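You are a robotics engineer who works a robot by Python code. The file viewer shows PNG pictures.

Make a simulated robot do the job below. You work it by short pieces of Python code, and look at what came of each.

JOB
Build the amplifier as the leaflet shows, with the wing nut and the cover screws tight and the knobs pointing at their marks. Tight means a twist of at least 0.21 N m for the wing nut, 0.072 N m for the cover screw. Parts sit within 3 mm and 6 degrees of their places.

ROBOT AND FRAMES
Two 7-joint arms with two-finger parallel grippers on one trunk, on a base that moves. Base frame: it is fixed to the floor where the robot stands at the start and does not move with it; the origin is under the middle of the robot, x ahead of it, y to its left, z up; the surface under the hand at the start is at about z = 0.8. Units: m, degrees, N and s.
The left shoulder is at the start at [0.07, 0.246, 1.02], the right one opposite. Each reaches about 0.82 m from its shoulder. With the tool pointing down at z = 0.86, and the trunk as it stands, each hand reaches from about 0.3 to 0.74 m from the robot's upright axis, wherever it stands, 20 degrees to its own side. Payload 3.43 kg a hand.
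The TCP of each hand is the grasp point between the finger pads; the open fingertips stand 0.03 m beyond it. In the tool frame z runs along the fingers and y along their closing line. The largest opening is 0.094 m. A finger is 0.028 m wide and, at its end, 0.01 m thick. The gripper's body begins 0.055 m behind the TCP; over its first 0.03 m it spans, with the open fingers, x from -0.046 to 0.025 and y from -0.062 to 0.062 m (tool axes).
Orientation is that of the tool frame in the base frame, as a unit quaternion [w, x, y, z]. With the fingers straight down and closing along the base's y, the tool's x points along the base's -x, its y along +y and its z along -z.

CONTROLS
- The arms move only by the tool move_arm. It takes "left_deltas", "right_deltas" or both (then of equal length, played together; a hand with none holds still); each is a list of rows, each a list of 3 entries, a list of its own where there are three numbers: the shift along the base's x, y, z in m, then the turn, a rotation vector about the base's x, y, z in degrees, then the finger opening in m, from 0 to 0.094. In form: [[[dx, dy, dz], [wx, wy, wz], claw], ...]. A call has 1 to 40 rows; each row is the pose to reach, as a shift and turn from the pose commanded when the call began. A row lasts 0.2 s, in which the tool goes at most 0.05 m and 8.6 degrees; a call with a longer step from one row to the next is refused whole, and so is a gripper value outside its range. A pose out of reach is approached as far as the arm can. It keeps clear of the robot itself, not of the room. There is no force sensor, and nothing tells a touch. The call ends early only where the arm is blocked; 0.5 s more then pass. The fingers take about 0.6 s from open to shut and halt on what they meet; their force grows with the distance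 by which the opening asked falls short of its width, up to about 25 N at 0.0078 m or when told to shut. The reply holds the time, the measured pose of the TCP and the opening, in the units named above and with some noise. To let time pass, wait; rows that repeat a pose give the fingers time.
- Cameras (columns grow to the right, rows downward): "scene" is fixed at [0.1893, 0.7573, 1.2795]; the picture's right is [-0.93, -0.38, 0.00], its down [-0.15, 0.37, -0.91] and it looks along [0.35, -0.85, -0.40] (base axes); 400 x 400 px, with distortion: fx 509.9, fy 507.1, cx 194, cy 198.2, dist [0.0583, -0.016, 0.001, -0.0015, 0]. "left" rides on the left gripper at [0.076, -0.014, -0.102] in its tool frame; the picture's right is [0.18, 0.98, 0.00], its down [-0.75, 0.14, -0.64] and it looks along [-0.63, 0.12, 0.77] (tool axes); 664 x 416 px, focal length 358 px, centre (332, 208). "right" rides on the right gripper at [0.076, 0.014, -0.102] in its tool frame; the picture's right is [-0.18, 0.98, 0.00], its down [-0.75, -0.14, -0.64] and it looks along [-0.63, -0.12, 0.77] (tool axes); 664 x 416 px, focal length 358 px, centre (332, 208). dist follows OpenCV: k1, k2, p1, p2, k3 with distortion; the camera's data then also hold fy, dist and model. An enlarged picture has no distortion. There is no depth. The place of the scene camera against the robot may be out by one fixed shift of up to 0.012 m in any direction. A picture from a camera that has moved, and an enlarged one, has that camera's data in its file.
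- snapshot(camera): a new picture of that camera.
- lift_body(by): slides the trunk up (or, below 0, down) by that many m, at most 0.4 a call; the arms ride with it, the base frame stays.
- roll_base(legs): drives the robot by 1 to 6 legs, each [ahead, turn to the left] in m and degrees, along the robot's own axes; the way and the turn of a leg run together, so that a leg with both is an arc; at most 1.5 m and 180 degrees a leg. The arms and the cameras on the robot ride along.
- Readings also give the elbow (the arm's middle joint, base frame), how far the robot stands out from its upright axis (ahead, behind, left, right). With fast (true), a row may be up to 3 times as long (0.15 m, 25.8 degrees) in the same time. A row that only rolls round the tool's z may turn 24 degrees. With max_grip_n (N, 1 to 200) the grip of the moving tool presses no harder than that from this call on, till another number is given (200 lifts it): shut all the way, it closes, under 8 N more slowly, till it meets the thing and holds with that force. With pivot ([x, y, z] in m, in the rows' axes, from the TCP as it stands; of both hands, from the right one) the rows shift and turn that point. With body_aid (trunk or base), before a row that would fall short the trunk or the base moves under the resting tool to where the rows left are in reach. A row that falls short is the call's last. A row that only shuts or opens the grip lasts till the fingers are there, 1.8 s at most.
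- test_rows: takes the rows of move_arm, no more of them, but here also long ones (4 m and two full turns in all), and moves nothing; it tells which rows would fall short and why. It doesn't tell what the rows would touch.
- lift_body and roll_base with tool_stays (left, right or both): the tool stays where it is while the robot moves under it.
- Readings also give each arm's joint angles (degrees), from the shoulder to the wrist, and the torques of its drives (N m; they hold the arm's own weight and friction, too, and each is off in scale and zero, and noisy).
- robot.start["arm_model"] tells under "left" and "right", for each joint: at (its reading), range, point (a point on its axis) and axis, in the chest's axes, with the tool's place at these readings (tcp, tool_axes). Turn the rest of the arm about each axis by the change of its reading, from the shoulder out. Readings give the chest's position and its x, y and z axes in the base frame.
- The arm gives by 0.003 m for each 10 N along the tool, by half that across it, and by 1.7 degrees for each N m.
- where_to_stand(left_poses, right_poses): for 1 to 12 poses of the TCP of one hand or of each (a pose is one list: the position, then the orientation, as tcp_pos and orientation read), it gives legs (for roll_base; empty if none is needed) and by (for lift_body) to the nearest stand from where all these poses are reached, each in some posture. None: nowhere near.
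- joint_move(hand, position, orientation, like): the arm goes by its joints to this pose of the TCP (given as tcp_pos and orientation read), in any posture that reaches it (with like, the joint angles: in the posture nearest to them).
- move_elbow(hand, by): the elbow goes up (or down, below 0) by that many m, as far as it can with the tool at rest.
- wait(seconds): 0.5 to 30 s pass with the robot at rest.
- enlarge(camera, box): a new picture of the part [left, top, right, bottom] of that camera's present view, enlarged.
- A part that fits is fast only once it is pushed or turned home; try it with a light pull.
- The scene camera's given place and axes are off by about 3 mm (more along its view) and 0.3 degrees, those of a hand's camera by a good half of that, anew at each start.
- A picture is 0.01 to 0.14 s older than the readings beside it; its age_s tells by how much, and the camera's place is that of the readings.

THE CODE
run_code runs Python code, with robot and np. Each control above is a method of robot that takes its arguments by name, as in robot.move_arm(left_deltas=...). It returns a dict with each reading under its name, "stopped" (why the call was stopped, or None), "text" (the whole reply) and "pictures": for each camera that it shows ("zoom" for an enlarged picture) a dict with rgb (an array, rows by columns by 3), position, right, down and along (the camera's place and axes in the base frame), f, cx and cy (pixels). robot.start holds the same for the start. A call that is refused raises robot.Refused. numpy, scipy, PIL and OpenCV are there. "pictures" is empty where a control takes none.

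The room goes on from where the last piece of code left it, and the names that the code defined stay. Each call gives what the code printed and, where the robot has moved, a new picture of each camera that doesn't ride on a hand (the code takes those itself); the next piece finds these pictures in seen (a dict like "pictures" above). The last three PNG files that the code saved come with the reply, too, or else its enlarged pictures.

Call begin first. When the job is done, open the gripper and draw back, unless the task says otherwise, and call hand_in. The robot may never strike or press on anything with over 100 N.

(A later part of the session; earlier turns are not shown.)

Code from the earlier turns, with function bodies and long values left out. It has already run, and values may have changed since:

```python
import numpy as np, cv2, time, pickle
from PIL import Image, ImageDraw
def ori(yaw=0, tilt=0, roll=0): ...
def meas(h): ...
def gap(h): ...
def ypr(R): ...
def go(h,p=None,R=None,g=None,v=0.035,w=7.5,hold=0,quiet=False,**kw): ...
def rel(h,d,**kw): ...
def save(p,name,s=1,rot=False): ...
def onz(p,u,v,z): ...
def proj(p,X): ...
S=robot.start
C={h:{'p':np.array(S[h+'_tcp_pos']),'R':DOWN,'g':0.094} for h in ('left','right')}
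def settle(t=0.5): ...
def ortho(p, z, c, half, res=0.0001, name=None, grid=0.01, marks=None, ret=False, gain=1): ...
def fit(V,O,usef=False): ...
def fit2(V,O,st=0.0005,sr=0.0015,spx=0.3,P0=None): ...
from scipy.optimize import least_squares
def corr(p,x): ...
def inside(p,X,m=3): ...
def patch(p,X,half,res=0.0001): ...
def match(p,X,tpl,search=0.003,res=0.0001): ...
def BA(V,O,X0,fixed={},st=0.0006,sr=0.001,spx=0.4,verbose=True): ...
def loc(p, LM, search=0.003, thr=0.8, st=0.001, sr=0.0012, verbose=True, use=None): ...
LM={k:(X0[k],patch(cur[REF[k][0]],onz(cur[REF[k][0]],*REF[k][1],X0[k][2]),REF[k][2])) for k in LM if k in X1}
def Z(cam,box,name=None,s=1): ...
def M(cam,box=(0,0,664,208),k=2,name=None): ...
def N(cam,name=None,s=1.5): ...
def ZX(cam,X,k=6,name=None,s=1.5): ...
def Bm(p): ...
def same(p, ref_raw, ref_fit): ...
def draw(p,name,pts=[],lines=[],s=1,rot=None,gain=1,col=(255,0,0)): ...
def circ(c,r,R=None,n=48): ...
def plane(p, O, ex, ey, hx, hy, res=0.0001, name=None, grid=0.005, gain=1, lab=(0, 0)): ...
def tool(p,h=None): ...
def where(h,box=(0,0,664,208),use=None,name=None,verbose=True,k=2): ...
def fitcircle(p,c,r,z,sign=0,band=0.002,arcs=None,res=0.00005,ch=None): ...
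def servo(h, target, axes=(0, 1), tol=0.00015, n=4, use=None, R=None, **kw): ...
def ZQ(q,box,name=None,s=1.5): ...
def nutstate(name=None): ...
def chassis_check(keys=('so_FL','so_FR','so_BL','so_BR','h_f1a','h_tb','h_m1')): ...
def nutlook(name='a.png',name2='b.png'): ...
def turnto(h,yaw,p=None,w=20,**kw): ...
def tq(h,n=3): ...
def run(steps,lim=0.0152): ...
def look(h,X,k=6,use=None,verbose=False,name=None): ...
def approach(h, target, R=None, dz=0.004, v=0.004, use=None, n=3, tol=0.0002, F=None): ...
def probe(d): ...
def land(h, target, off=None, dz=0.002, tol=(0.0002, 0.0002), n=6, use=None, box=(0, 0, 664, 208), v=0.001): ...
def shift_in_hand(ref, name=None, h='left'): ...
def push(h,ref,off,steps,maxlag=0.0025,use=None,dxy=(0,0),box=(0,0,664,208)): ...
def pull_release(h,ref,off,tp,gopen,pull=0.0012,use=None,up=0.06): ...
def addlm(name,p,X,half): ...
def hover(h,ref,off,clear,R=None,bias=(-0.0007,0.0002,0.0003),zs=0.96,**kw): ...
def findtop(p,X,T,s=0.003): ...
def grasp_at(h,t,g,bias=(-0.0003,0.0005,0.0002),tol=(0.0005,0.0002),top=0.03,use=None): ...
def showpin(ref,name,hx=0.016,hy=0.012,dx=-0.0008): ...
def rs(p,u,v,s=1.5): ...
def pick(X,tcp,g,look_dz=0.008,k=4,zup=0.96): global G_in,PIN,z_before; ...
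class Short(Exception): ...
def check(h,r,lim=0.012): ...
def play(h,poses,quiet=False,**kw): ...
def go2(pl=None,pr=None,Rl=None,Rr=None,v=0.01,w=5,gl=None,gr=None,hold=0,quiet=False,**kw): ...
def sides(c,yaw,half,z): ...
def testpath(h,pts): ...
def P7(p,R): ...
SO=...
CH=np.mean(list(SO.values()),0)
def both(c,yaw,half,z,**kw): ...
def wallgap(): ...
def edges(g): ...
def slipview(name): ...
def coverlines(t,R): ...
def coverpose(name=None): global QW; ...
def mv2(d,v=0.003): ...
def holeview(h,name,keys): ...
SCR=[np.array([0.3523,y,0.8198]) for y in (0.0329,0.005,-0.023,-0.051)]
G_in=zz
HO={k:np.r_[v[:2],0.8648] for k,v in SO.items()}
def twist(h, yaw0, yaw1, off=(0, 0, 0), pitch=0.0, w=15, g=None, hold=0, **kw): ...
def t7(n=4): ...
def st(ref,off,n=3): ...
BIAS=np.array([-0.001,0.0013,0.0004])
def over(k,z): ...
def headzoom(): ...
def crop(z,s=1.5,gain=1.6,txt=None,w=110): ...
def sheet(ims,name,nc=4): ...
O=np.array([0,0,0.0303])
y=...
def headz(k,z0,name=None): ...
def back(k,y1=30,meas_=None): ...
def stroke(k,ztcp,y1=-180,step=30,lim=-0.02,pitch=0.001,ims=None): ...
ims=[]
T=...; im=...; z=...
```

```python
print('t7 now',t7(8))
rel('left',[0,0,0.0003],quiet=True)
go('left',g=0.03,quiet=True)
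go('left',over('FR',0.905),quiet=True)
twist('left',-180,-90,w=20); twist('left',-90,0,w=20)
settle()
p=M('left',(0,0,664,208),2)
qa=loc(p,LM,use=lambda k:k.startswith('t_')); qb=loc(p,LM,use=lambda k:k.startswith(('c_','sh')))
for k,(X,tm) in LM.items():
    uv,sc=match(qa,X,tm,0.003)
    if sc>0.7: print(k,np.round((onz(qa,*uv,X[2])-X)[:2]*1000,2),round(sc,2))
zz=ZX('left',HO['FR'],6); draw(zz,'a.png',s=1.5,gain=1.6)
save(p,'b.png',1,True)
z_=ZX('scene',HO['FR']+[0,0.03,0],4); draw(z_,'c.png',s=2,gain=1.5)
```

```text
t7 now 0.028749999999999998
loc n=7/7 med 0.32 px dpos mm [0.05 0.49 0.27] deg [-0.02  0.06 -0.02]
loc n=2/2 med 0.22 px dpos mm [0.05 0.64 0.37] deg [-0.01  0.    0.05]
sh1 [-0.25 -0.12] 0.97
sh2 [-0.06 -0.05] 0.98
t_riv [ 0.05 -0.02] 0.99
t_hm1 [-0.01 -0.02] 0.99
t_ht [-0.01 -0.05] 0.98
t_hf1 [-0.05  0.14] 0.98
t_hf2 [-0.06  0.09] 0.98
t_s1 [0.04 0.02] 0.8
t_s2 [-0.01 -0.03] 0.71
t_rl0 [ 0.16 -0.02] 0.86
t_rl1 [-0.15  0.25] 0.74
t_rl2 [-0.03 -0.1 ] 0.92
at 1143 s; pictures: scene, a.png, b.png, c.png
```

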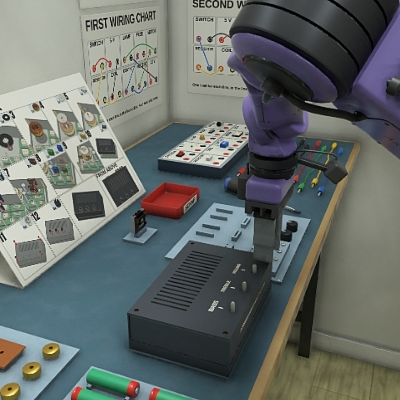

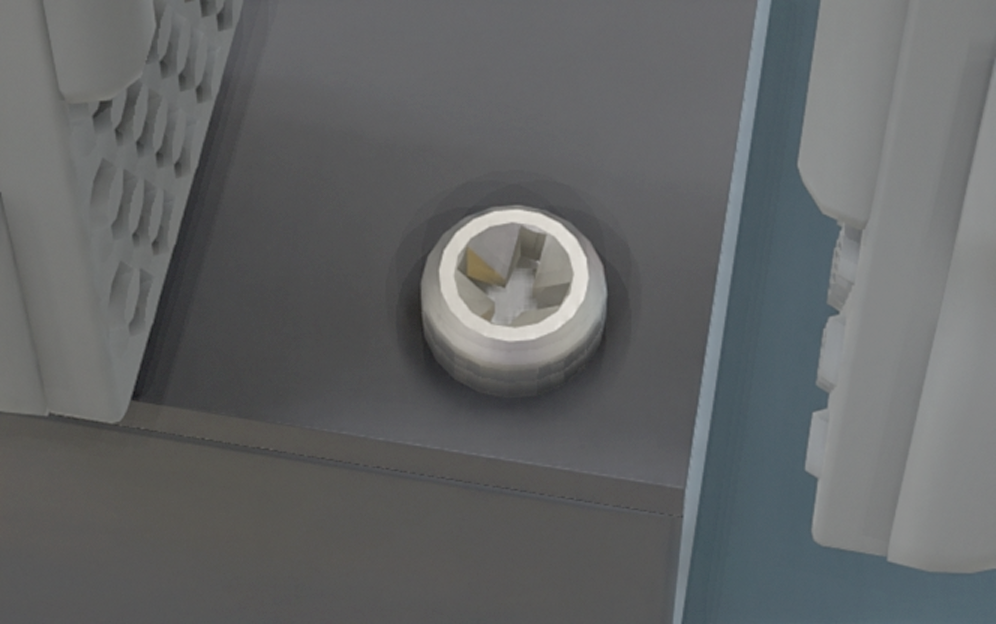

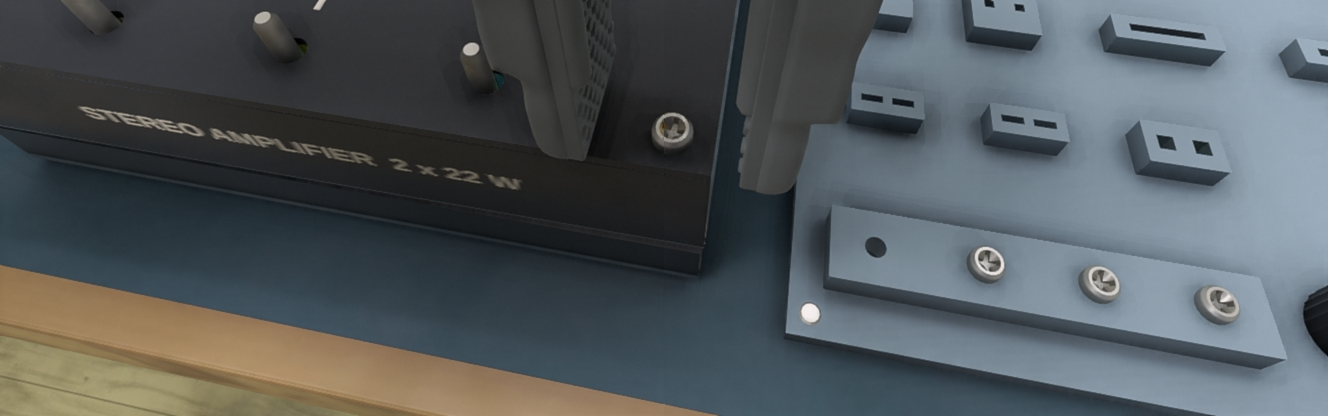

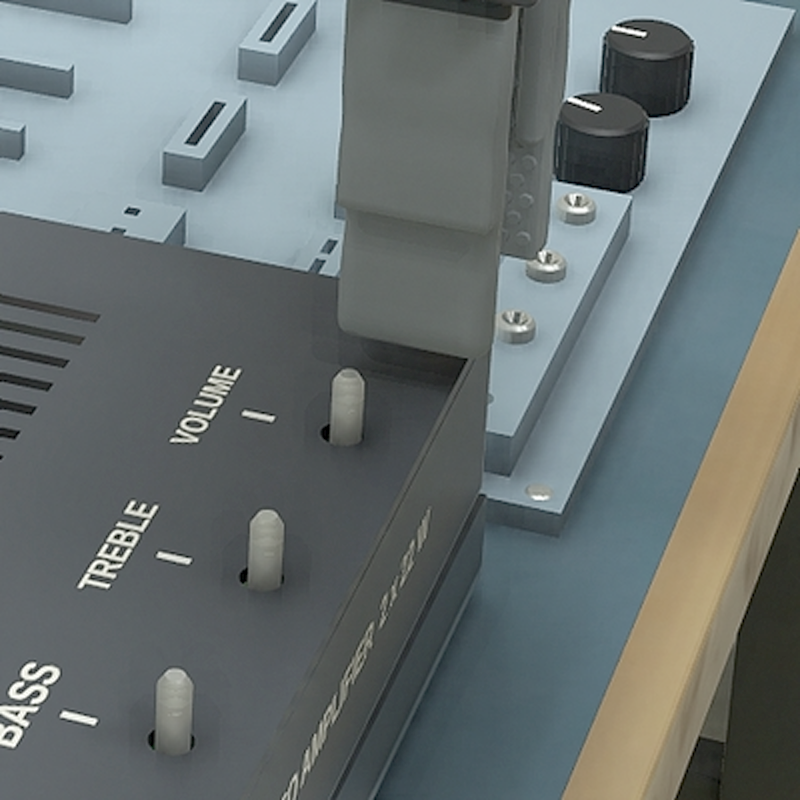

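```python
go('left',over('FR',0.95),quiet=True)
def cover_pose(p,search=0.005,verbose=True,LMc=None):
    A=[];B=[]
    for k,(X,tm) in (LMc or LM).items():
        if not k.startswith('c_'): continue
        uv,sc=match(p,X,tm,search)
        if sc>0.8: A.append(X[:2]);B.append(onz(p,*uv,X[2])[:2])
    A=np.array(A);B=np.array(B); c=np.array(CH[:2])
    def f(x):
        d=A-c; return ((A+x[:2]+x[2]*np.c_[-d[:,1],d[:,0]]-B)/0.0002).ravel()
    s=least_squares(f,np.zeros(3),loss='cauchy',x_scale=1e-3); x=s.x
    if verbose:
        print('cover n=%d shift mm'%len(A),np.round(x[:2]*1000,2),'rot deg %.2f'%np.degrees(x[2]),'res %.2f'%(np.median(np.abs(s.fun))*0.2))
        print('  at holes',{k:list(map(float,np.round((x[:2]+x[2]*np.array([-(v[1]-c[1]),v[0]-c[0]]))*1000,2))) for k,v in SO.items()})
    return x
fixed=lambda k: not k.startswith('c_')
go('left',(0.42,0.15,0.97),quiet=True); settle()
p=M('left',(0,0,664,416),2); q=loc(p,LM,use=fixed)
x=cover_pose(q)
ortho(q,0.8648,CH,(0.08,0.115),0.0002,'a.png',marks=[np.r_[v[:2],0.00315] for v in SO.values()],gain=1.6)
save(q,'b.png',1,True)
```

```text
loc n=4/4 med 0.17 px dpos mm [-0.56  1.06  0.23] deg [-0.    0.06 -0.04]
cover n=16 shift mm [ 0.64 -0.34] rot deg 0.39 res 0.04
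  at holes {'BL': [-0.02, 0.08], 'BR': [1.29, 0.08], 'FL': [-0.02, -0.75], 'FR': [1.29, -0.75]}
at 1146 s; pictures: scene, a.png, b.png
```

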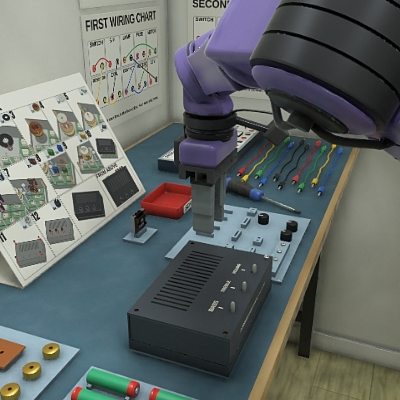

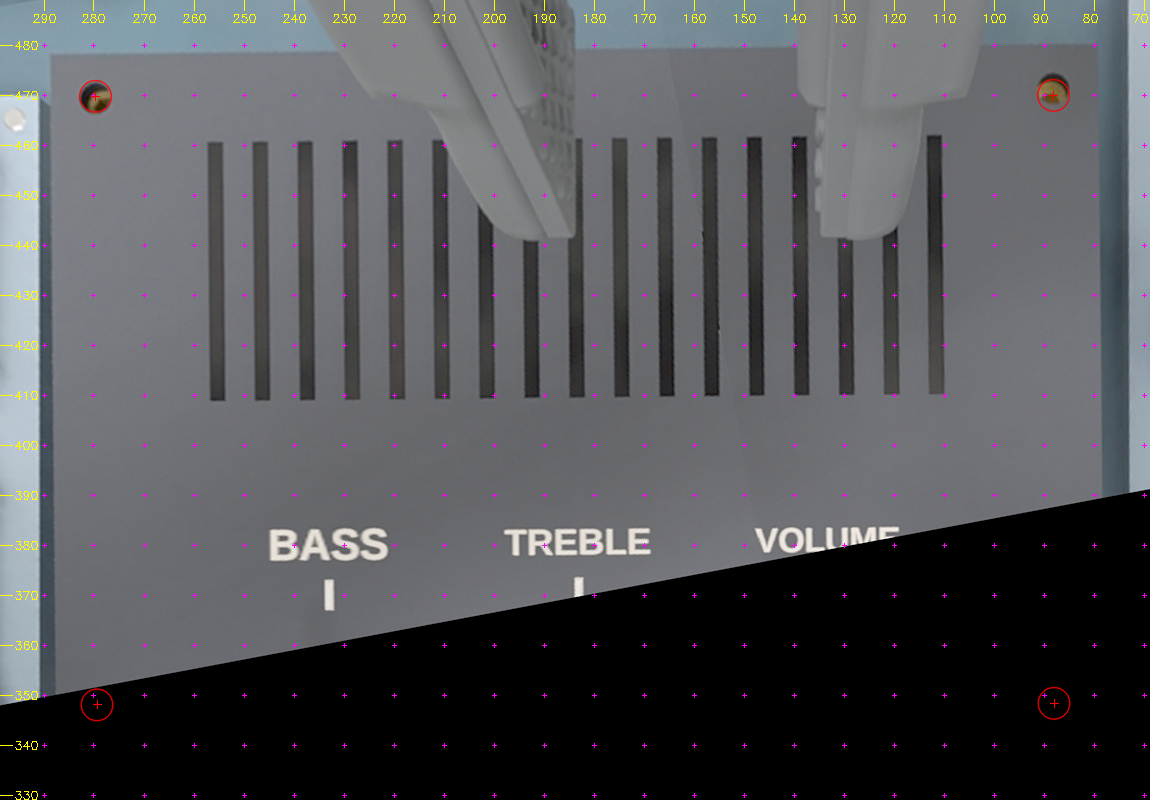

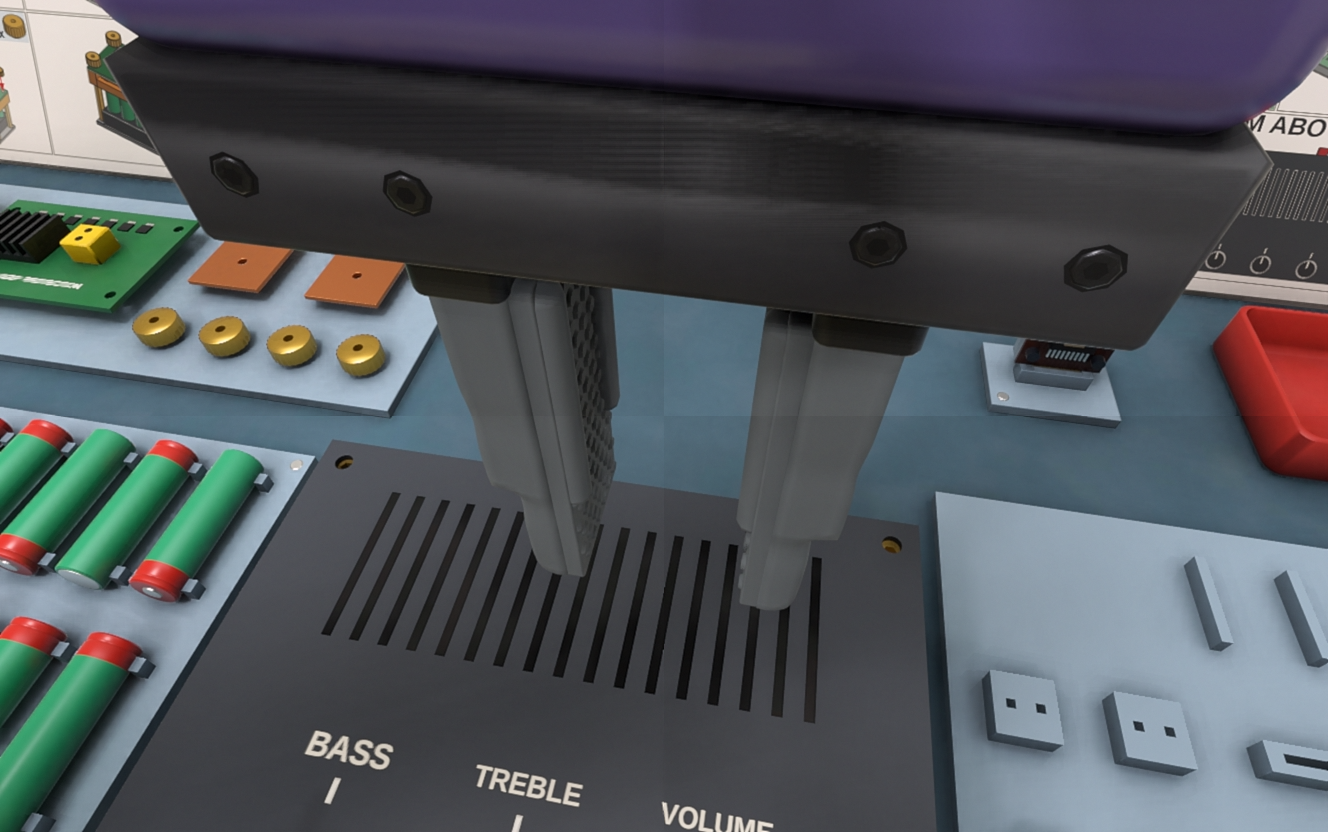

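```python
def move_cover_lm(x):
    c=np.array(CH[:2])
    for k in LM:
        if k.startswith('c_'):
            X,tm=LM[k]; d=X[:2]-c; LM[k]=(np.r_[X[:2]+x[:2]+x[2]*np.array([-d[1],d[0]]),X[2]],tm)
move_cover_lm(x)
go('left',over('FR',0.93),quiet=True); go('left',over('FR',0.8985),g=0.018,v=0.008,quiet=True)
z,im,tp=headz('FR',0.8688); ims=[im]
q,tp,tR=land('left',np.r_[SO['FR'][:2],0.8957],tol=(0.0005,0.0003),n=4)
go('left',g=0,quiet=True,max_grip_n=200)
C['left']['yaw']=0
st(HO['FR'],O,10); ims.append(crop(headzoom(),txt='0'))
y=0
for i in range(6):
    twist('left',y,y-8); y-=8
    v=[S['left_joint torques'][6]]
    for j in range(6): settle(); v.append(S['left_joint torques'][6])
    print(y,v,'mean %.3f'%np.mean(v),'yaw %.1f'%ypr(meas('left')[1])[0],gap('left')); ims.append(crop(headzoom(),txt=str(y)))
    if np.mean(v)<-0.08: break
st(HO['FR'],O,4)
sheet(ims,'a.png')
```

```text
head top 3.98 mm over cover, r 2.88, lat [ 0.04 -0.2 ], e 0.00 true-cmd [-0.76  0.05 -0.16]
  land n=8 off mm [-0.3   1.25 -2.27] ytr [ 0.01 -0.05  0.15]
  land n=7 off mm [ 0.23 -0.32 -0.02] ytr [ 0.02 -0.08  0.16]
  land n=7 off mm [-0.04  0.   -0.1 ] ytr [ 0.02 -0.08  0.16]
yaw cmd 0 n=7 pt-ref [-0.07 -0.15  0.7 ] true-cmd [-0.86  0.03 -0.01] ytr [ 0.03 -0.06  0.07] gap 0.0079 t7 0.025 j7 98.9
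-8 [-0.07, 0.01, 0.07, 0.0, 0.04, 0.01, 0.08] mean 0.020 yaw -8.0 0.0076
-16 [0.0, 0.11, 0.07, 0.06, 0.06, -0.02, 0.11] mean 0.056 yaw -16.0 0.008
-24 [-0.03, 0.04, 0.0, 0.03, 0.11, 0.05, 0.09] mean 0.041 yaw -24.1 0.0079
-32 [-0.01, 0.06, -0.03, 0.04, -0.02, 0.04, 0.01] mean 0.013 yaw -32.2 0.0079
-40 [-0.03, -0.03, 0.03, -0.01, 0.02, 0.04, 0.08] mean 0.014 yaw -40.1 0.0079
-48 [-0.03, 0.05, 0.03, 0.0, 0.05, 0.05, 0.03] mean 0.026 yaw -48.0 0.0079
yaw cmd -48 n=9 pt-ref [-0.53  0.46 -0.02] true-cmd [-1.47  0.73 -0.74] ytr [-47.89   0.22   0.1 ] gap 0.0079 t7 0.045 j7 57.5
at 1185 s; pictures: scene, a.png
```

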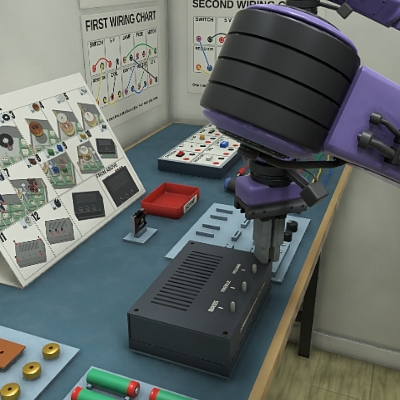

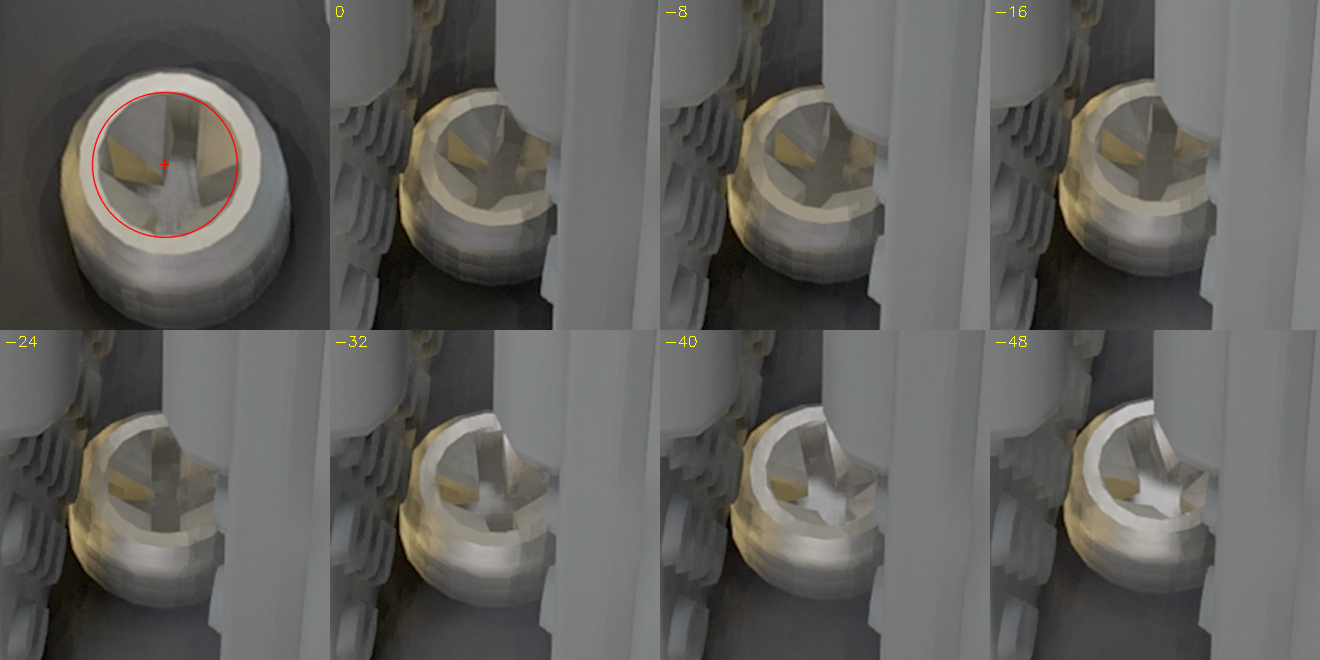

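```python
rel('left',[0,0,0.0008],quiet=True)
go('left',g=0.018,quiet=True)
go('left',over('FR',0.93),v=0.01,quiet=True)
twist('left',-48,0,w=20)
go('left',(0.385,0.10,0.97),quiet=True); settle()
p=M('left',(0,0,664,416),2); q=loc(p,LM,use=fixed); x=cover_pose(q); move_cover_lm(x)
print(SCR)
import dis
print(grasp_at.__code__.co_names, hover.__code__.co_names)
def fetch(i):
    LM.pop('t_s%d'%i,None)
    t=np.r_[SCR[i][:2],0.8466]
    go('left',np.r_[t[:2]-BIAS[:2],0.95],g=0.015,quiet=True)
    go('left',np.r_[t[:2]-BIAS[:2],0.86],quiet=True)
    go('left',np.r_[t[:2]-BIAS[:2],0.850],v=0.004,quiet=True)
    q,tp,tR=land('left',np.r_[t[:2],0.850],tol=(0.0005,0.0003),n=4)
    rel('left',[0,0,t[2]-tp[2]],v=0.0012,quiet=True); settle()
    q,zz,tp,tR=look('left',SCR[i],6); print('tcp-target',np.round((tp-t)*1000,2))
    return zz,tp
zz,tp=fetch(1); draw(zz,'a.png',s=1.5,gain=1.3)
```

```text
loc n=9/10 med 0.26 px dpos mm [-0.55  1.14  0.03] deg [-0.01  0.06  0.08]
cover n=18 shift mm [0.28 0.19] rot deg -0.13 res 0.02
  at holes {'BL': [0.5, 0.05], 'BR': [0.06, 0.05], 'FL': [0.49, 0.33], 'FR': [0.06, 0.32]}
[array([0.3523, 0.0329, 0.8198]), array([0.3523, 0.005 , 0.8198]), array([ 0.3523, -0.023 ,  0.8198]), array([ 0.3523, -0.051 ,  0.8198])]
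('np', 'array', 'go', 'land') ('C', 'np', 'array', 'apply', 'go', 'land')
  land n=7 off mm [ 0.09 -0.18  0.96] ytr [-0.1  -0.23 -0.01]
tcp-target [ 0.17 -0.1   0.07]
at 1195 s; pictures: scene, a.png
```

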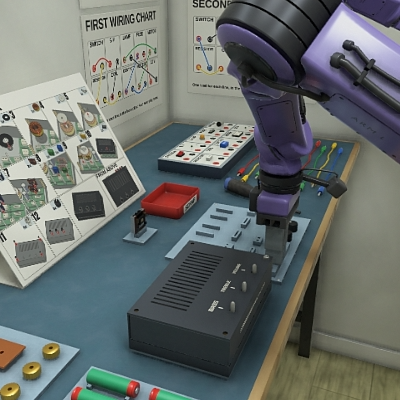

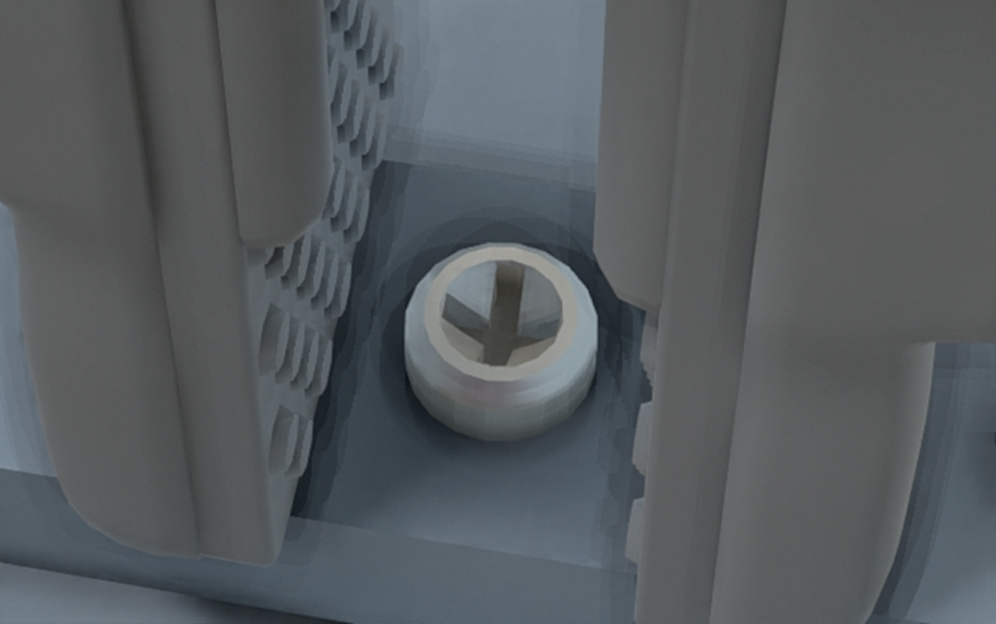

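```python
def lift_screw(i,zz,tp):
    c,r,e=fitcircle(zz,SCR[i],0.0029,0.8200,band=0.0007)
    print('head at',np.round((c-SCR[i])*1000,2),r,e)
    off=np.array([-(c[0]-tp[0]),0,tp[2]-0.8198+0.0127])
    go('left',g=0,quiet=True,max_grip_n=20)
    rel('left',[0,0,0.014],v=0.003,quiet=True); rel('left',[0,0,0.09],quiet=True); print('gap',gap('left'),'off',off)
    return off
def tohole(k,off):
    q,tp,tR=hover('left',HO[k],off,0.002,R=ori(0),bias=BIAS,zs=0.955,tol=(0.00025,0.00025),n=5)[:3]
    q,zz,tp,tR=look('left',HO[k]+[0,0,0.004],6)
    X=tp+tR.apply(off); print(X,tp-C['left']['p'])
    draw(zz,'a.png',[X,HO[k]],[circ(HO[k],0.00315),circ(X+[0,0,0.0127],0.0029)],s=1.5,gain=1.5)
    z=ZX('scene',HO[k]+[0,0,0.006],6); draw(z,'b.png',[],[],s=2,gain=1.5)
    return tp
TIP=lift_screw(1,zz,tp)
G_in=shift_in_hand(G_in,'c.png')
tp=tohole('BL',TIP)
```

```text
head at [-0.12 -0.05  0.2 ] 0.0028568946560447 0.04700995577445414
gap 0.0079 off [0.0003 0.     0.0396]
  land n=5 off mm [0.38 0.33 2.  ] ytr [-0.1   0.08  0.16]
  land n=5 off mm [ 0.01 -0.31 -0.44] ytr [-0.09  0.06  0.14]
  land n=5 off mm [-0.29 -0.26 -0.05] ytr [-0.1   0.06  0.15]
  land n=5 off mm [ 0.31  0.21 -0.05] ytr [-0.14  0.03  0.15]
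  land n=5 off mm [-0.01  0.27  0.31] ytr [-0.13  0.03  0.16]
[0.4697 0.2793 0.8665] [-0.0014  0.0008 -0.0017]
at 1211 s; pictures: scene, c.png, a.png, b.png
```

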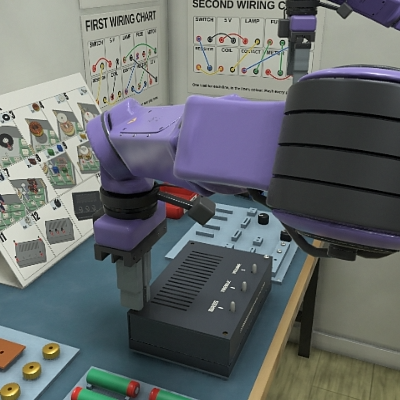

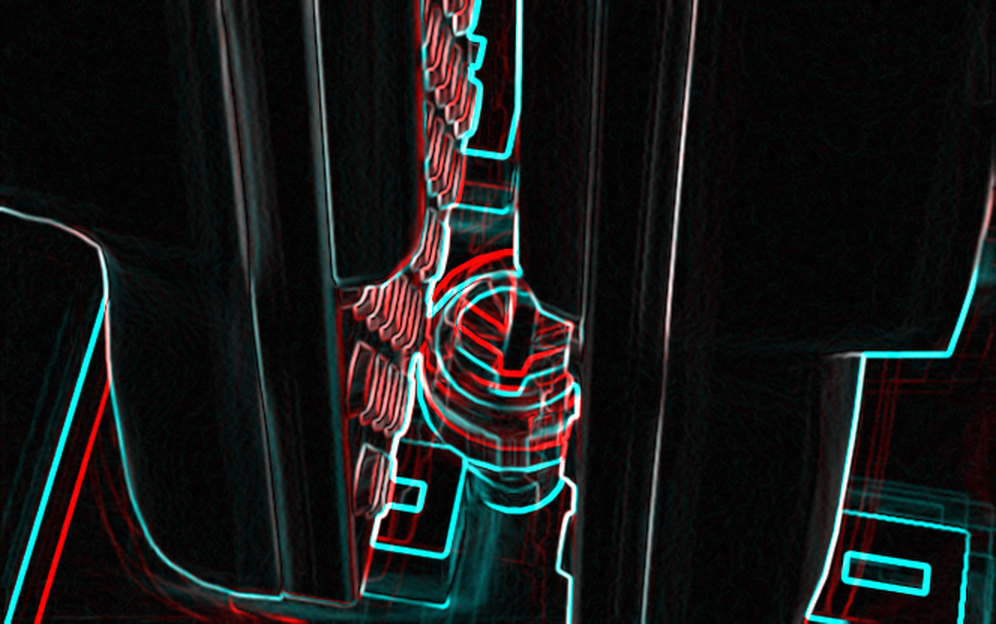

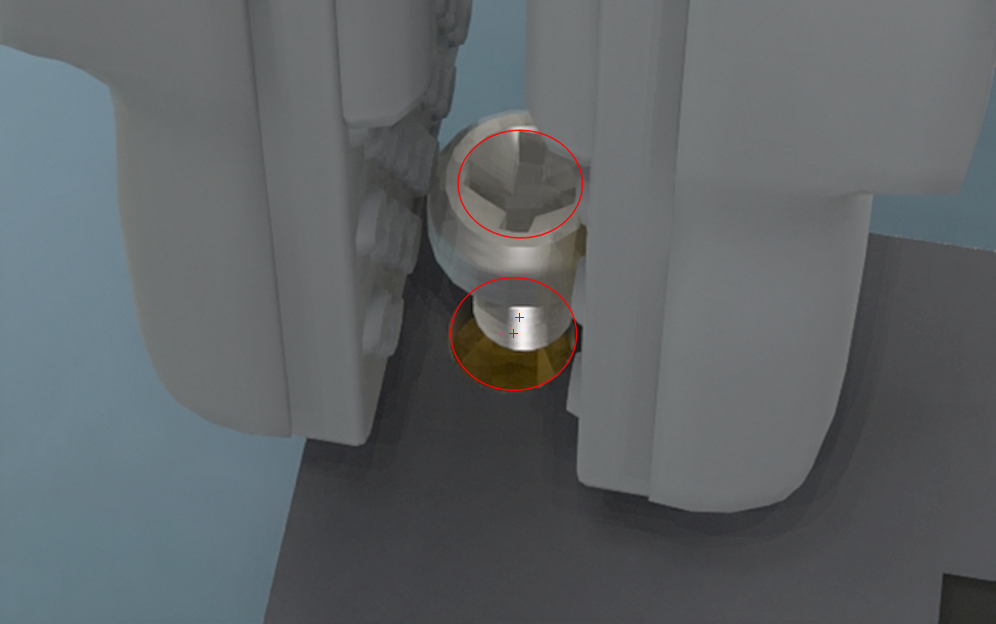

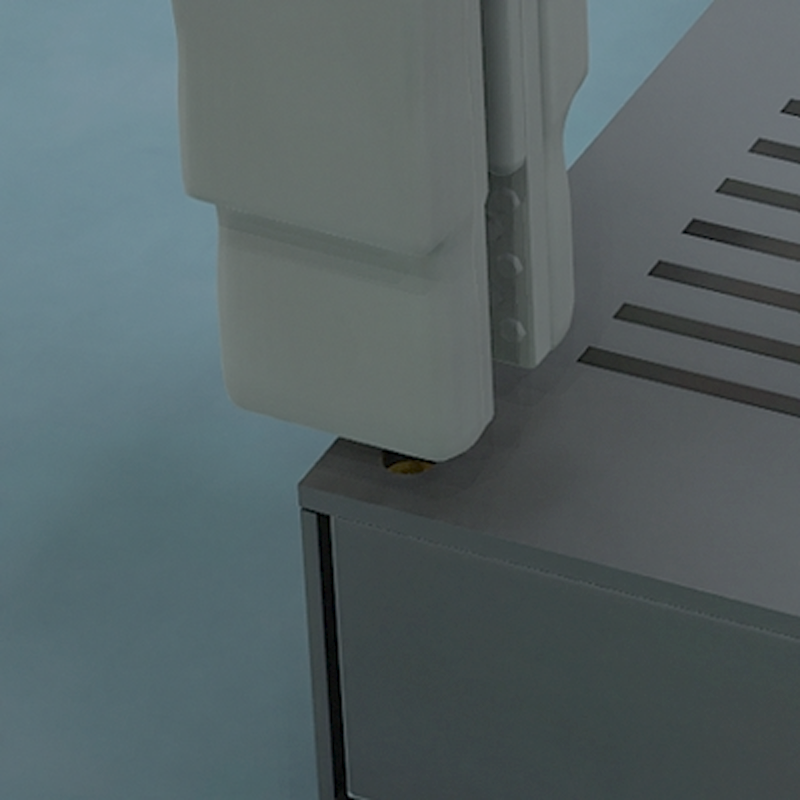

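```python
def insert(k,tp):
    b=tp-C['left']['p']
    q,tp,tR=push('left',SO[k],TIP,[0.0035,0.002,0.0015,0.0012,0.0012,0.0012],maxlag=b[2]+0.0011)
    C['left']['yaw']=0
    ims=[crop(headzoom(),txt='0')]
    d=(tp+tR.apply(TIP)-SO[k])[2]
    if d>-0.0015: print('not deep enough'); return b,ims,False
    for y0,y1 in((0,-60),(-60,-120),(-120,-180)):
        twist('left',y0,y1,TIP,0.0008); q,tp,tR=st(SO[k],TIP,2); ims.append(crop(headzoom(),txt=str(y1)))
    print(S['left_joint angles'],S['left_elbow'])
    return b,ims,True
b,ims,ok=insert('BL',tp); sheet(ims,'a.png')
```

```text
push n=5 pin-ref mm [ 0.19 -0.4   1.53] true-cmd [-1.15  0.63 -1.31] ytr [-0.13 -0.02  0.19] gap 0.0079 tq [12.2, -2.96, 7.85, -1.31] 
  push n=5 pin-ref mm [-0.14  0.31 -0.5 ] true-cmd [-1.56  1.38 -1.34] ytr [-0.11  0.09  0.13] gap 0.0079 tq [12.29, -2.89, 7.92, -1.32] 
  push n=5 pin-ref mm [-0.02  0.28 -1.65] true-cmd [-1.45  1.35 -1.  ] ytr [-0.09  0.09  0.15] gap 0.0079 tq [12.07, -2.87, 8.19, -1.34] 
  push n=5 pin-ref mm [-0.18  0.38 -2.95] true-cmd [-1.67  1.42 -1.1 ] ytr [-0.12  0.19  0.17] gap 0.0079 tq [12.66, -3.08, 8.28, -1.65] 
  push n=5 pin-ref mm [-0.17  0.38 -2.96] true-cmd [-1.71  1.41  0.09] ytr [-0.11  0.26  0.19] gap 0.0079 tq [11.51, -2.79, 7.21, -0.84] 
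yaw cmd -60 n=12 pt-ref [-0.06  0.08 -3.34] true-cmd [-1.54  1.3  -0.15] ytr [-59.98   0.16   0.1 ] gap 0.0079 t7 0.045 j7 11.9
loc: too few landmarks []
yaw cmd -120 n=None pt-ref [ 0.54  0.98 -3.61] true-cmd [-0.81  2.13 -0.29] ytr [-120.21   -0.01   -0.02] gap 0.0079 t7 0.040 j7 -46.0
yaw cmd -180 n=3 pt-ref [-0.15  0.04 -3.42] true-cmd [-1.4   1.29  0.03] ytr [179.86   0.17   0.12] gap 0.0079 t7 0.045 j7 -103.3
[107.6, 64.0, 72.4, 110.0, -50.6, -103.9, -103.3] [0.2111, 0.4937, 1.1057]
at 1224 s; pictures: scene, a.png
```

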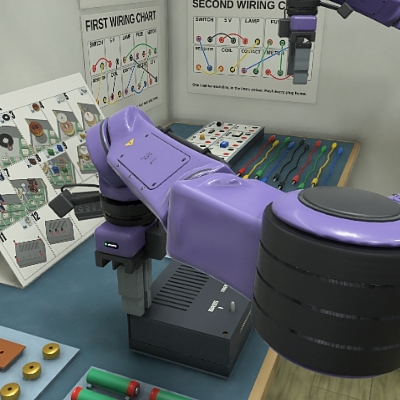

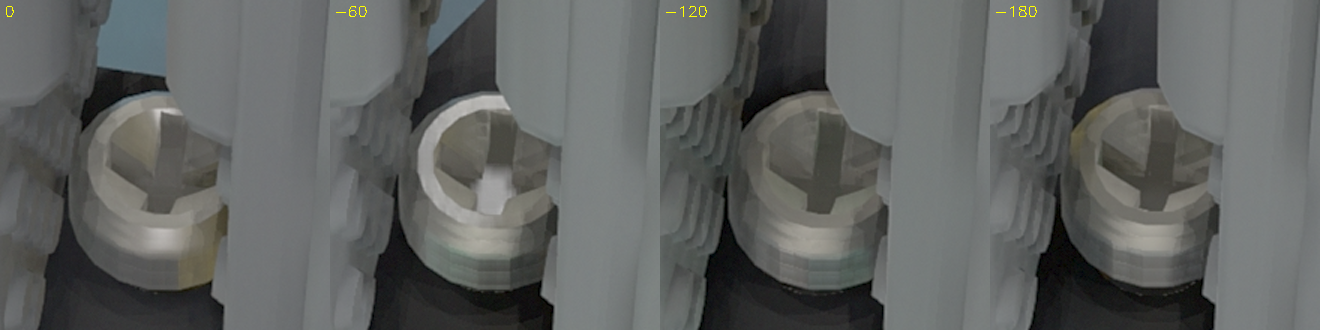

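```python
HB={}
def rundown(k,b,z,ystart=60,yend=-180,nmax=7,goal=0.0042):
    global BIAS
    ims=[]; BIAS=np.array(b,float)
    for i in range(nmax+1):
        rel('left',[0,0,0.001],quiet=True)
        go('left',g=0.018,quiet=True)
        go('left',over(k,0.8995),quiet=True)
        y=C['left']['yaw']
        if y<-90: twist('left',y,-90,w=20); y=-90
        if y!=0: twist('left',y,0,w=20)
        z,im,tp=headz(k,z); ims.append(im)
        BIAS=0.5*BIAS+0.5*(tp-C['left']['p'])
        need=(z-0.8648-goal)/0.0008*360
        if need<40 or i==nmax: break
        turn=min(need,ystart-yend); y0=min(ystart,max(0,turn/2)) if turn<ystart-yend else ystart
        y0=max(y0,yend+turn)
        if y0>0: twist('left',0,y0,w=20)
        zt=max(0.8970,z+0.0264)
        go('left',over(k,zt),v=0.001,quiet=True)
        go('left',g=0,quiet=True,max_grip_n=200)
        y=y0; n=int(np.ceil(turn/80)); T=[]
        for j in range(n):
            twist('left',y,y-turn/n,pitch=0.0008 if zt>0.8973 else 0.0004); y-=turn/n; T.append(S['left_joint torques'][6])
        print('  stroke %.0f deg'%turn,T,'gap',gap('left'),'z',S['left_tcp_pos'][2])
        z-=turn/360*0.0008
    HB[k]=BIAS.copy()
    return z,ims
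z,ims=rundown('BL',np.array([-0.0015,0.0013,-0.0013]),0.8710); sheet(ims,'a.png')
```

```text
head top 6.20 mm over cover, r 2.85, lat [-0.04  0.24], e 0.05 true-cmd [-1.29  0.71 -1.68]
  stroke 240 deg [0.01, 0.02, -0.01] gap 0.0082 z 0.8967
 head top 5.78 mm over cover, r 2.86, lat [-0.04  0.21], e 0.00 true-cmd [-0.92  0.64 -1.3 ]
  stroke 240 deg [0.0, 0.01, 0.0] gap 0.0075 z 0.898
 head top 5.18 mm over cover, r 2.87, lat [-0.04  0.22], e 0.00 true-cmd [-1.42  1.44 -1.47]
  stroke 240 deg [0.0, 0.02, 0.07] gap 0.0079 z 0.8967
 head top 4.83 mm over cover, r 2.85, lat [-0.03  0.17], e 0.01 true-cmd [-1.34  1.37 -1.38]
  stroke 240 deg [0.0, -0.01, -0.03] gap 0.0076 z 0.8962
 head top 4.36 mm over cover, r 2.85, lat [-0.02  0.1 ], e 0.00 true-cmd [-1.15  0.42 -0.99]
  stroke 73 deg [0.1] gap 0.0078 z 0.8967
 head top 4.39 mm over cover, r 2.85, lat [-0.02  0.1 ], e 0.00 true-cmd [-1.36  1.31 -0.55]
  stroke 85 deg [-0.03, 0.01] gap 0.008 z 0.8967
 head top 4.31 mm over cover, r 2.85, lat [-0.01  0.03], e 0.00 true-cmd [-1.38  1.36 -1.3 ]
  stroke 51 deg [0.01] gap 0.0075 z 0.8959
 head top 4.15 mm over cover, r 2.84, lat [-0.01  0.06], e 0.04 true-cmd [-1.05  0.95 -0.75]
at 1312 s; pictures: scene, a.png
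```

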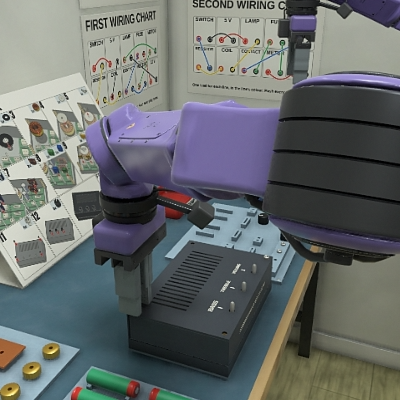

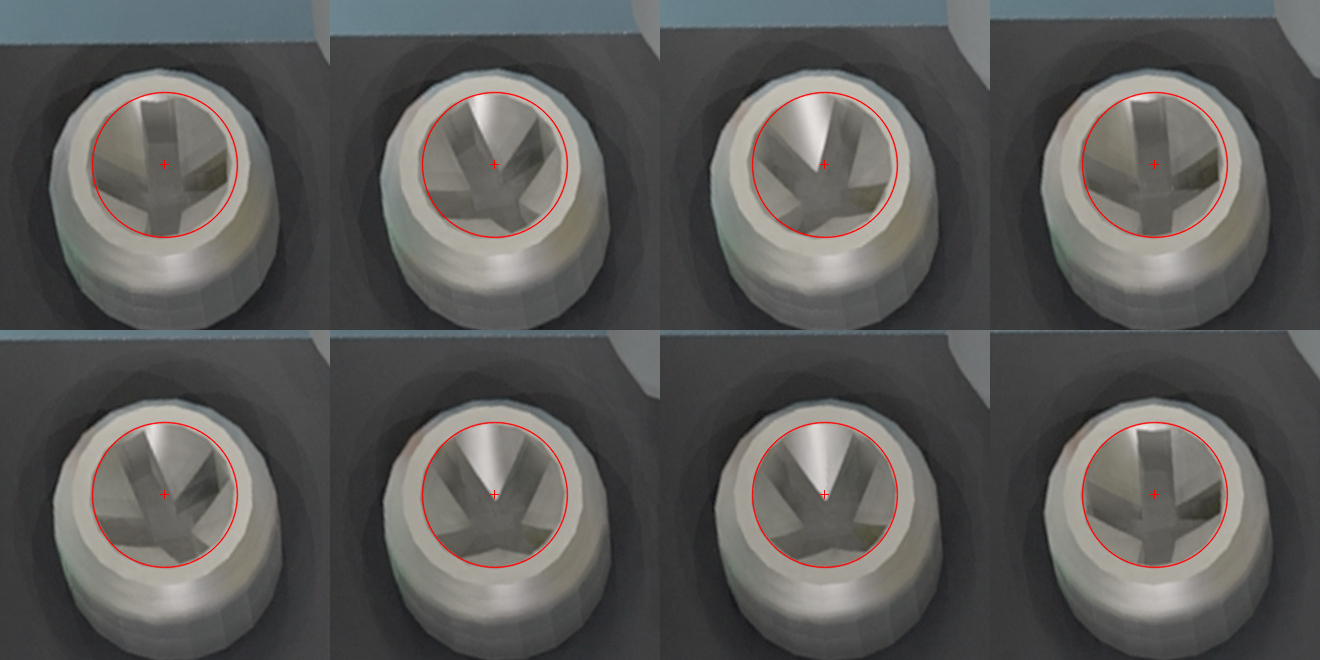

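```python
go('left',over('BL',0.96),v=0.02,quiet=True)
BIAS=np.array([-0.001,0.0012,0.0])
go('left',(0.385,0.10,0.97),quiet=True); settle()
p=M('left',(0,0,664,416),2); q=loc(p,LM,use=fixed); x=cover_pose(q); move_cover_lm(x)
zz,tp=fetch(2)
assert np.abs(tp[:2]-SCR[2][:2]).max()<0.0009 and abs(tp[2]-0.8466)<0.0006
TIP=lift_screw(2,zz,tp)
G_in=shift_in_hand(G_in,'c.png')
assert gap('left')>0.007
tp=tohole('BR',TIP)
```

```text
loc n=10/10 med 0.20 px dpos mm [-0.67 -0.18 -0.14] deg [-0.01  0.02  0.05]
cover n=18 shift mm [ 0.07 -0.06] rot deg -0.13 res 0.04
  at holes {'BL': [0.29, -0.19], 'BR': [-0.15, -0.19], 'FL': [0.29, 0.08], 'FR': [-0.15, 0.08]}
  land n=6 off mm [-0.26  0.3   0.33] ytr [ 0.19 -0.15  0.11]
  land n=6 off mm [-0.07 -0.26  0.63] ytr [ 0.2  -0.12  0.12]
tcp-target [0.21 0.04 0.49]
head at [-0.05 -0.04  0.2 ] 0.0028523449132260652 0.004518501756129063
gap 0.008 off [0.0003 0.     0.04  ]
  land n=9 off mm [ 0.85 -0.29  0.87] ytr [ 0.23 -0.22  0.03]
  land n=7 off mm [-0.58  0.11 -0.07] ytr [ 0.25 -0.24  0.07]
  land n=8 off mm [-0.42 -0.64  0.35] ytr [ 0.23 -0.25  0.04]
  land n=7 off mm [-0.36  0.49  0.08] ytr [ 0.24 -0.21  0.05]
  land n=8 off mm [-0.16 -0.29  0.4 ] ytr [ 0.19 -0.15  0.03]
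[0.4701 0.0883 0.8664] [-0.0011  0.0018 -0.0014]
at 1339 s; pictures: scene, c.png, a.png, b.png
```

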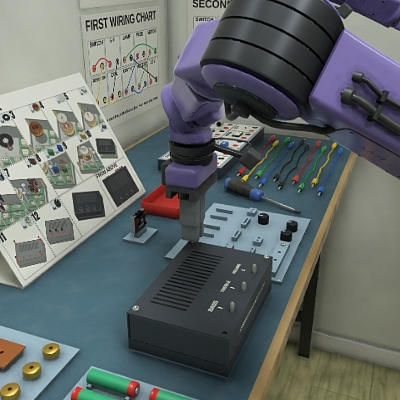

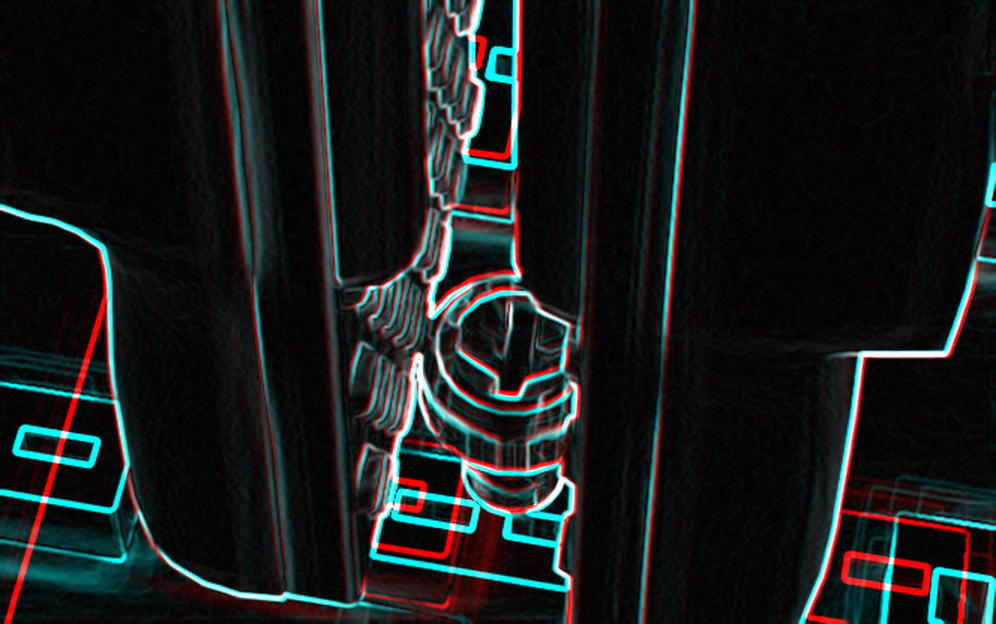

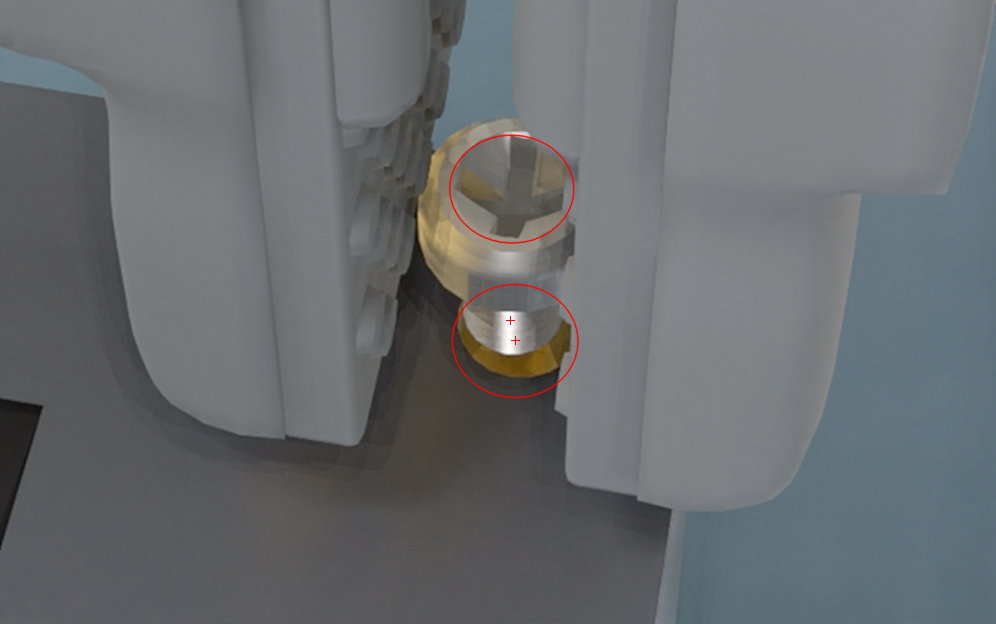

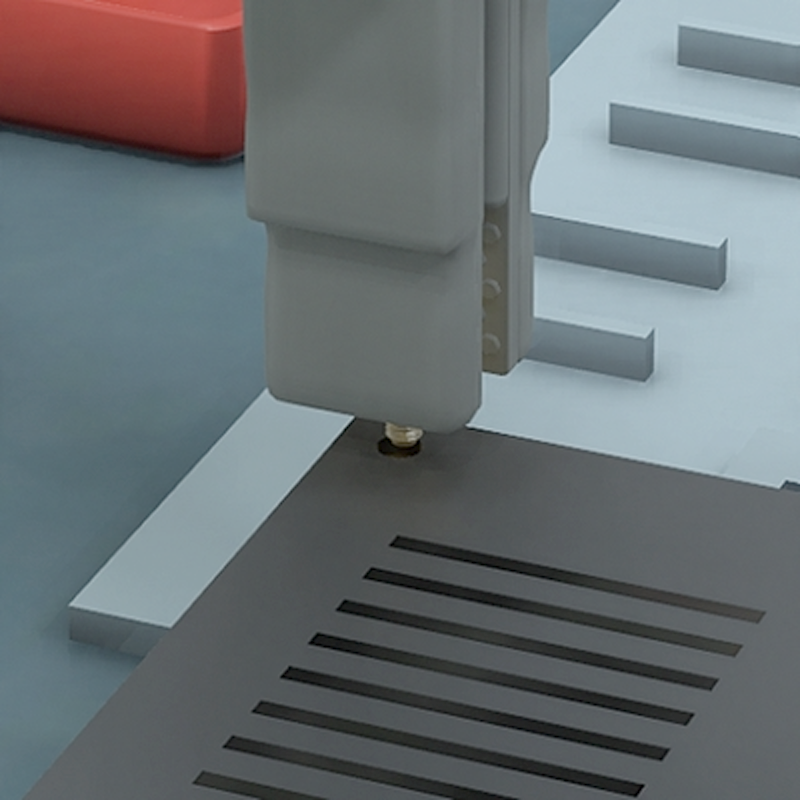

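```python
b=tp-C['left']['p']
rel('left',[0.0004,-0.0002,-0.0012],quiet=True)
b_,ims,ok=insert('BR',C['left']['p']+b); sheet(ims,'a.png')
```

```text
push n=8 pin-ref mm [ 0.8  -0.78  0.03] true-cmd [-0.78  0.91 -1.24] ytr [ 0.22 -0.21  0.05] gap 0.008 tq [14.32, 2.1, 7.04, -2.64] 
  push n=8 pin-ref mm [ 0.39  0.13 -2.31] true-cmd [-1.16  1.82 -1.58] ytr [ 0.24 -0.25  0.05] gap 0.008 tq [15.0, 2.01, 7.83, -3.04] 
  push n=8 pin-ref mm [ 0.4   0.13 -2.33] true-cmd [-1.2   1.82 -0.1 ] ytr [ 0.25 -0.18  0.04] gap 0.008 tq [13.55, 1.77, 6.46, -2.38] 
yaw cmd -60 n=8 pt-ref [ 0.32 -0.19 -2.49] true-cmd [-1.56  1.44 -0.13] ytr [-59.7   -0.     0.26] gap 0.008 t7 0.060 j7 31.6
yaw cmd -120 n=7 pt-ref [-0.03 -0.31 -2.79] true-cmd [-1.74  1.21 -0.29] ytr [-120.     -0.24   -0.18] gap 0.008 t7 0.055 j7 -22.8
yaw cmd -180 n=8 pt-ref [-0.1  -0.16 -2.67] true-cmd [-1.77  1.46 -0.03] ytr [179.88   0.07  -0.14] gap 0.008 t7 0.045 j7 -77.6
[96.3, 34.7, 86.4, 103.1, -50.3, -108.3, -77.6] [0.318, 0.3872, 1.0939]
at 1351 s; pictures: scene, a.png
```

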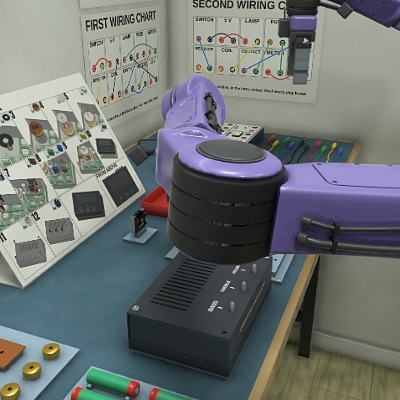

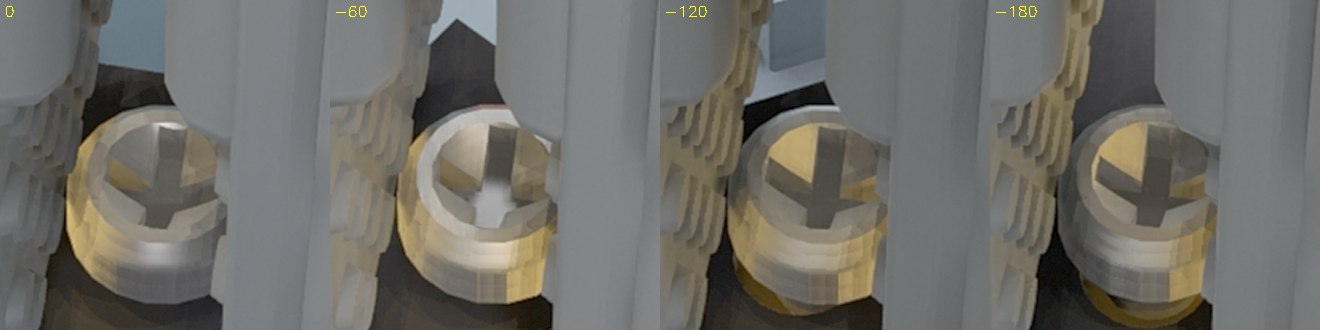

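```python
z,ims=rundown('BR',np.array([-0.0014,0.0015,-0.0012]),0.8714,ystart=50,nmax=7,goal=0.0041); sheet(ims,'a.png')
```

```text
head top 6.91 mm over cover, r 2.85, lat [-0.01  0.03], e 0.05 true-cmd [-1.42  1.67 -0.7 ]
  stroke 230 deg [0.0, -0.01, -0.01] gap 0.0076 z 0.8986
 head top 6.40 mm over cover, r 2.85, lat [-0.01  0.07], e 0.01 true-cmd [-1.35  1.68 -1.2 ]
  stroke 230 deg [0.0, 0.03, 0.0] gap 0.0076 z 0.8976
 head top 6.07 mm over cover, r 2.85, lat [-0.    0.01], e 0.05 true-cmd [-1.35  1.51 -0.72]
  stroke 230 deg [0.01, 0.0, 0.06] gap 0.0079 z 0.8957
 head top 5.53 mm over cover, r 2.85, lat [-0.    0.01], e 0.00 true-cmd [-1.13  1.52 -0.91]
  stroke 230 deg [-0.02, 0.04, 0.0] gap 0.0078 z 0.8966
 head top 4.97 mm over cover, r 2.85, lat [-0.01  0.08], e 0.02 true-cmd [-1.07  1.09 -1.28]
  stroke 230 deg [0.05, 0.0, 0.01] gap 0.0078 z 0.8962
 head top 4.42 mm over cover, r 2.85, lat [-0.01  0.07], e 0.00 true-cmd [-1.85  1.41 -1.  ]
  stroke 145 deg [-0.01, -0.01] gap 0.0082 z 0.8967
 head top 4.22 mm over cover, r 2.86, lat [-0.01  0.08], e 0.00 true-cmd [-1.92  1.2  -1.72]
  stroke 52 deg [0.03] gap 0.0076 z 0.8966
 head top 4.23 mm over cover, r 2.85, lat [-0.01  0.05], e 0.05 true-cmd [-1.63  0.92 -1.12]
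at 1445 s; pictures: scene, a.png
```

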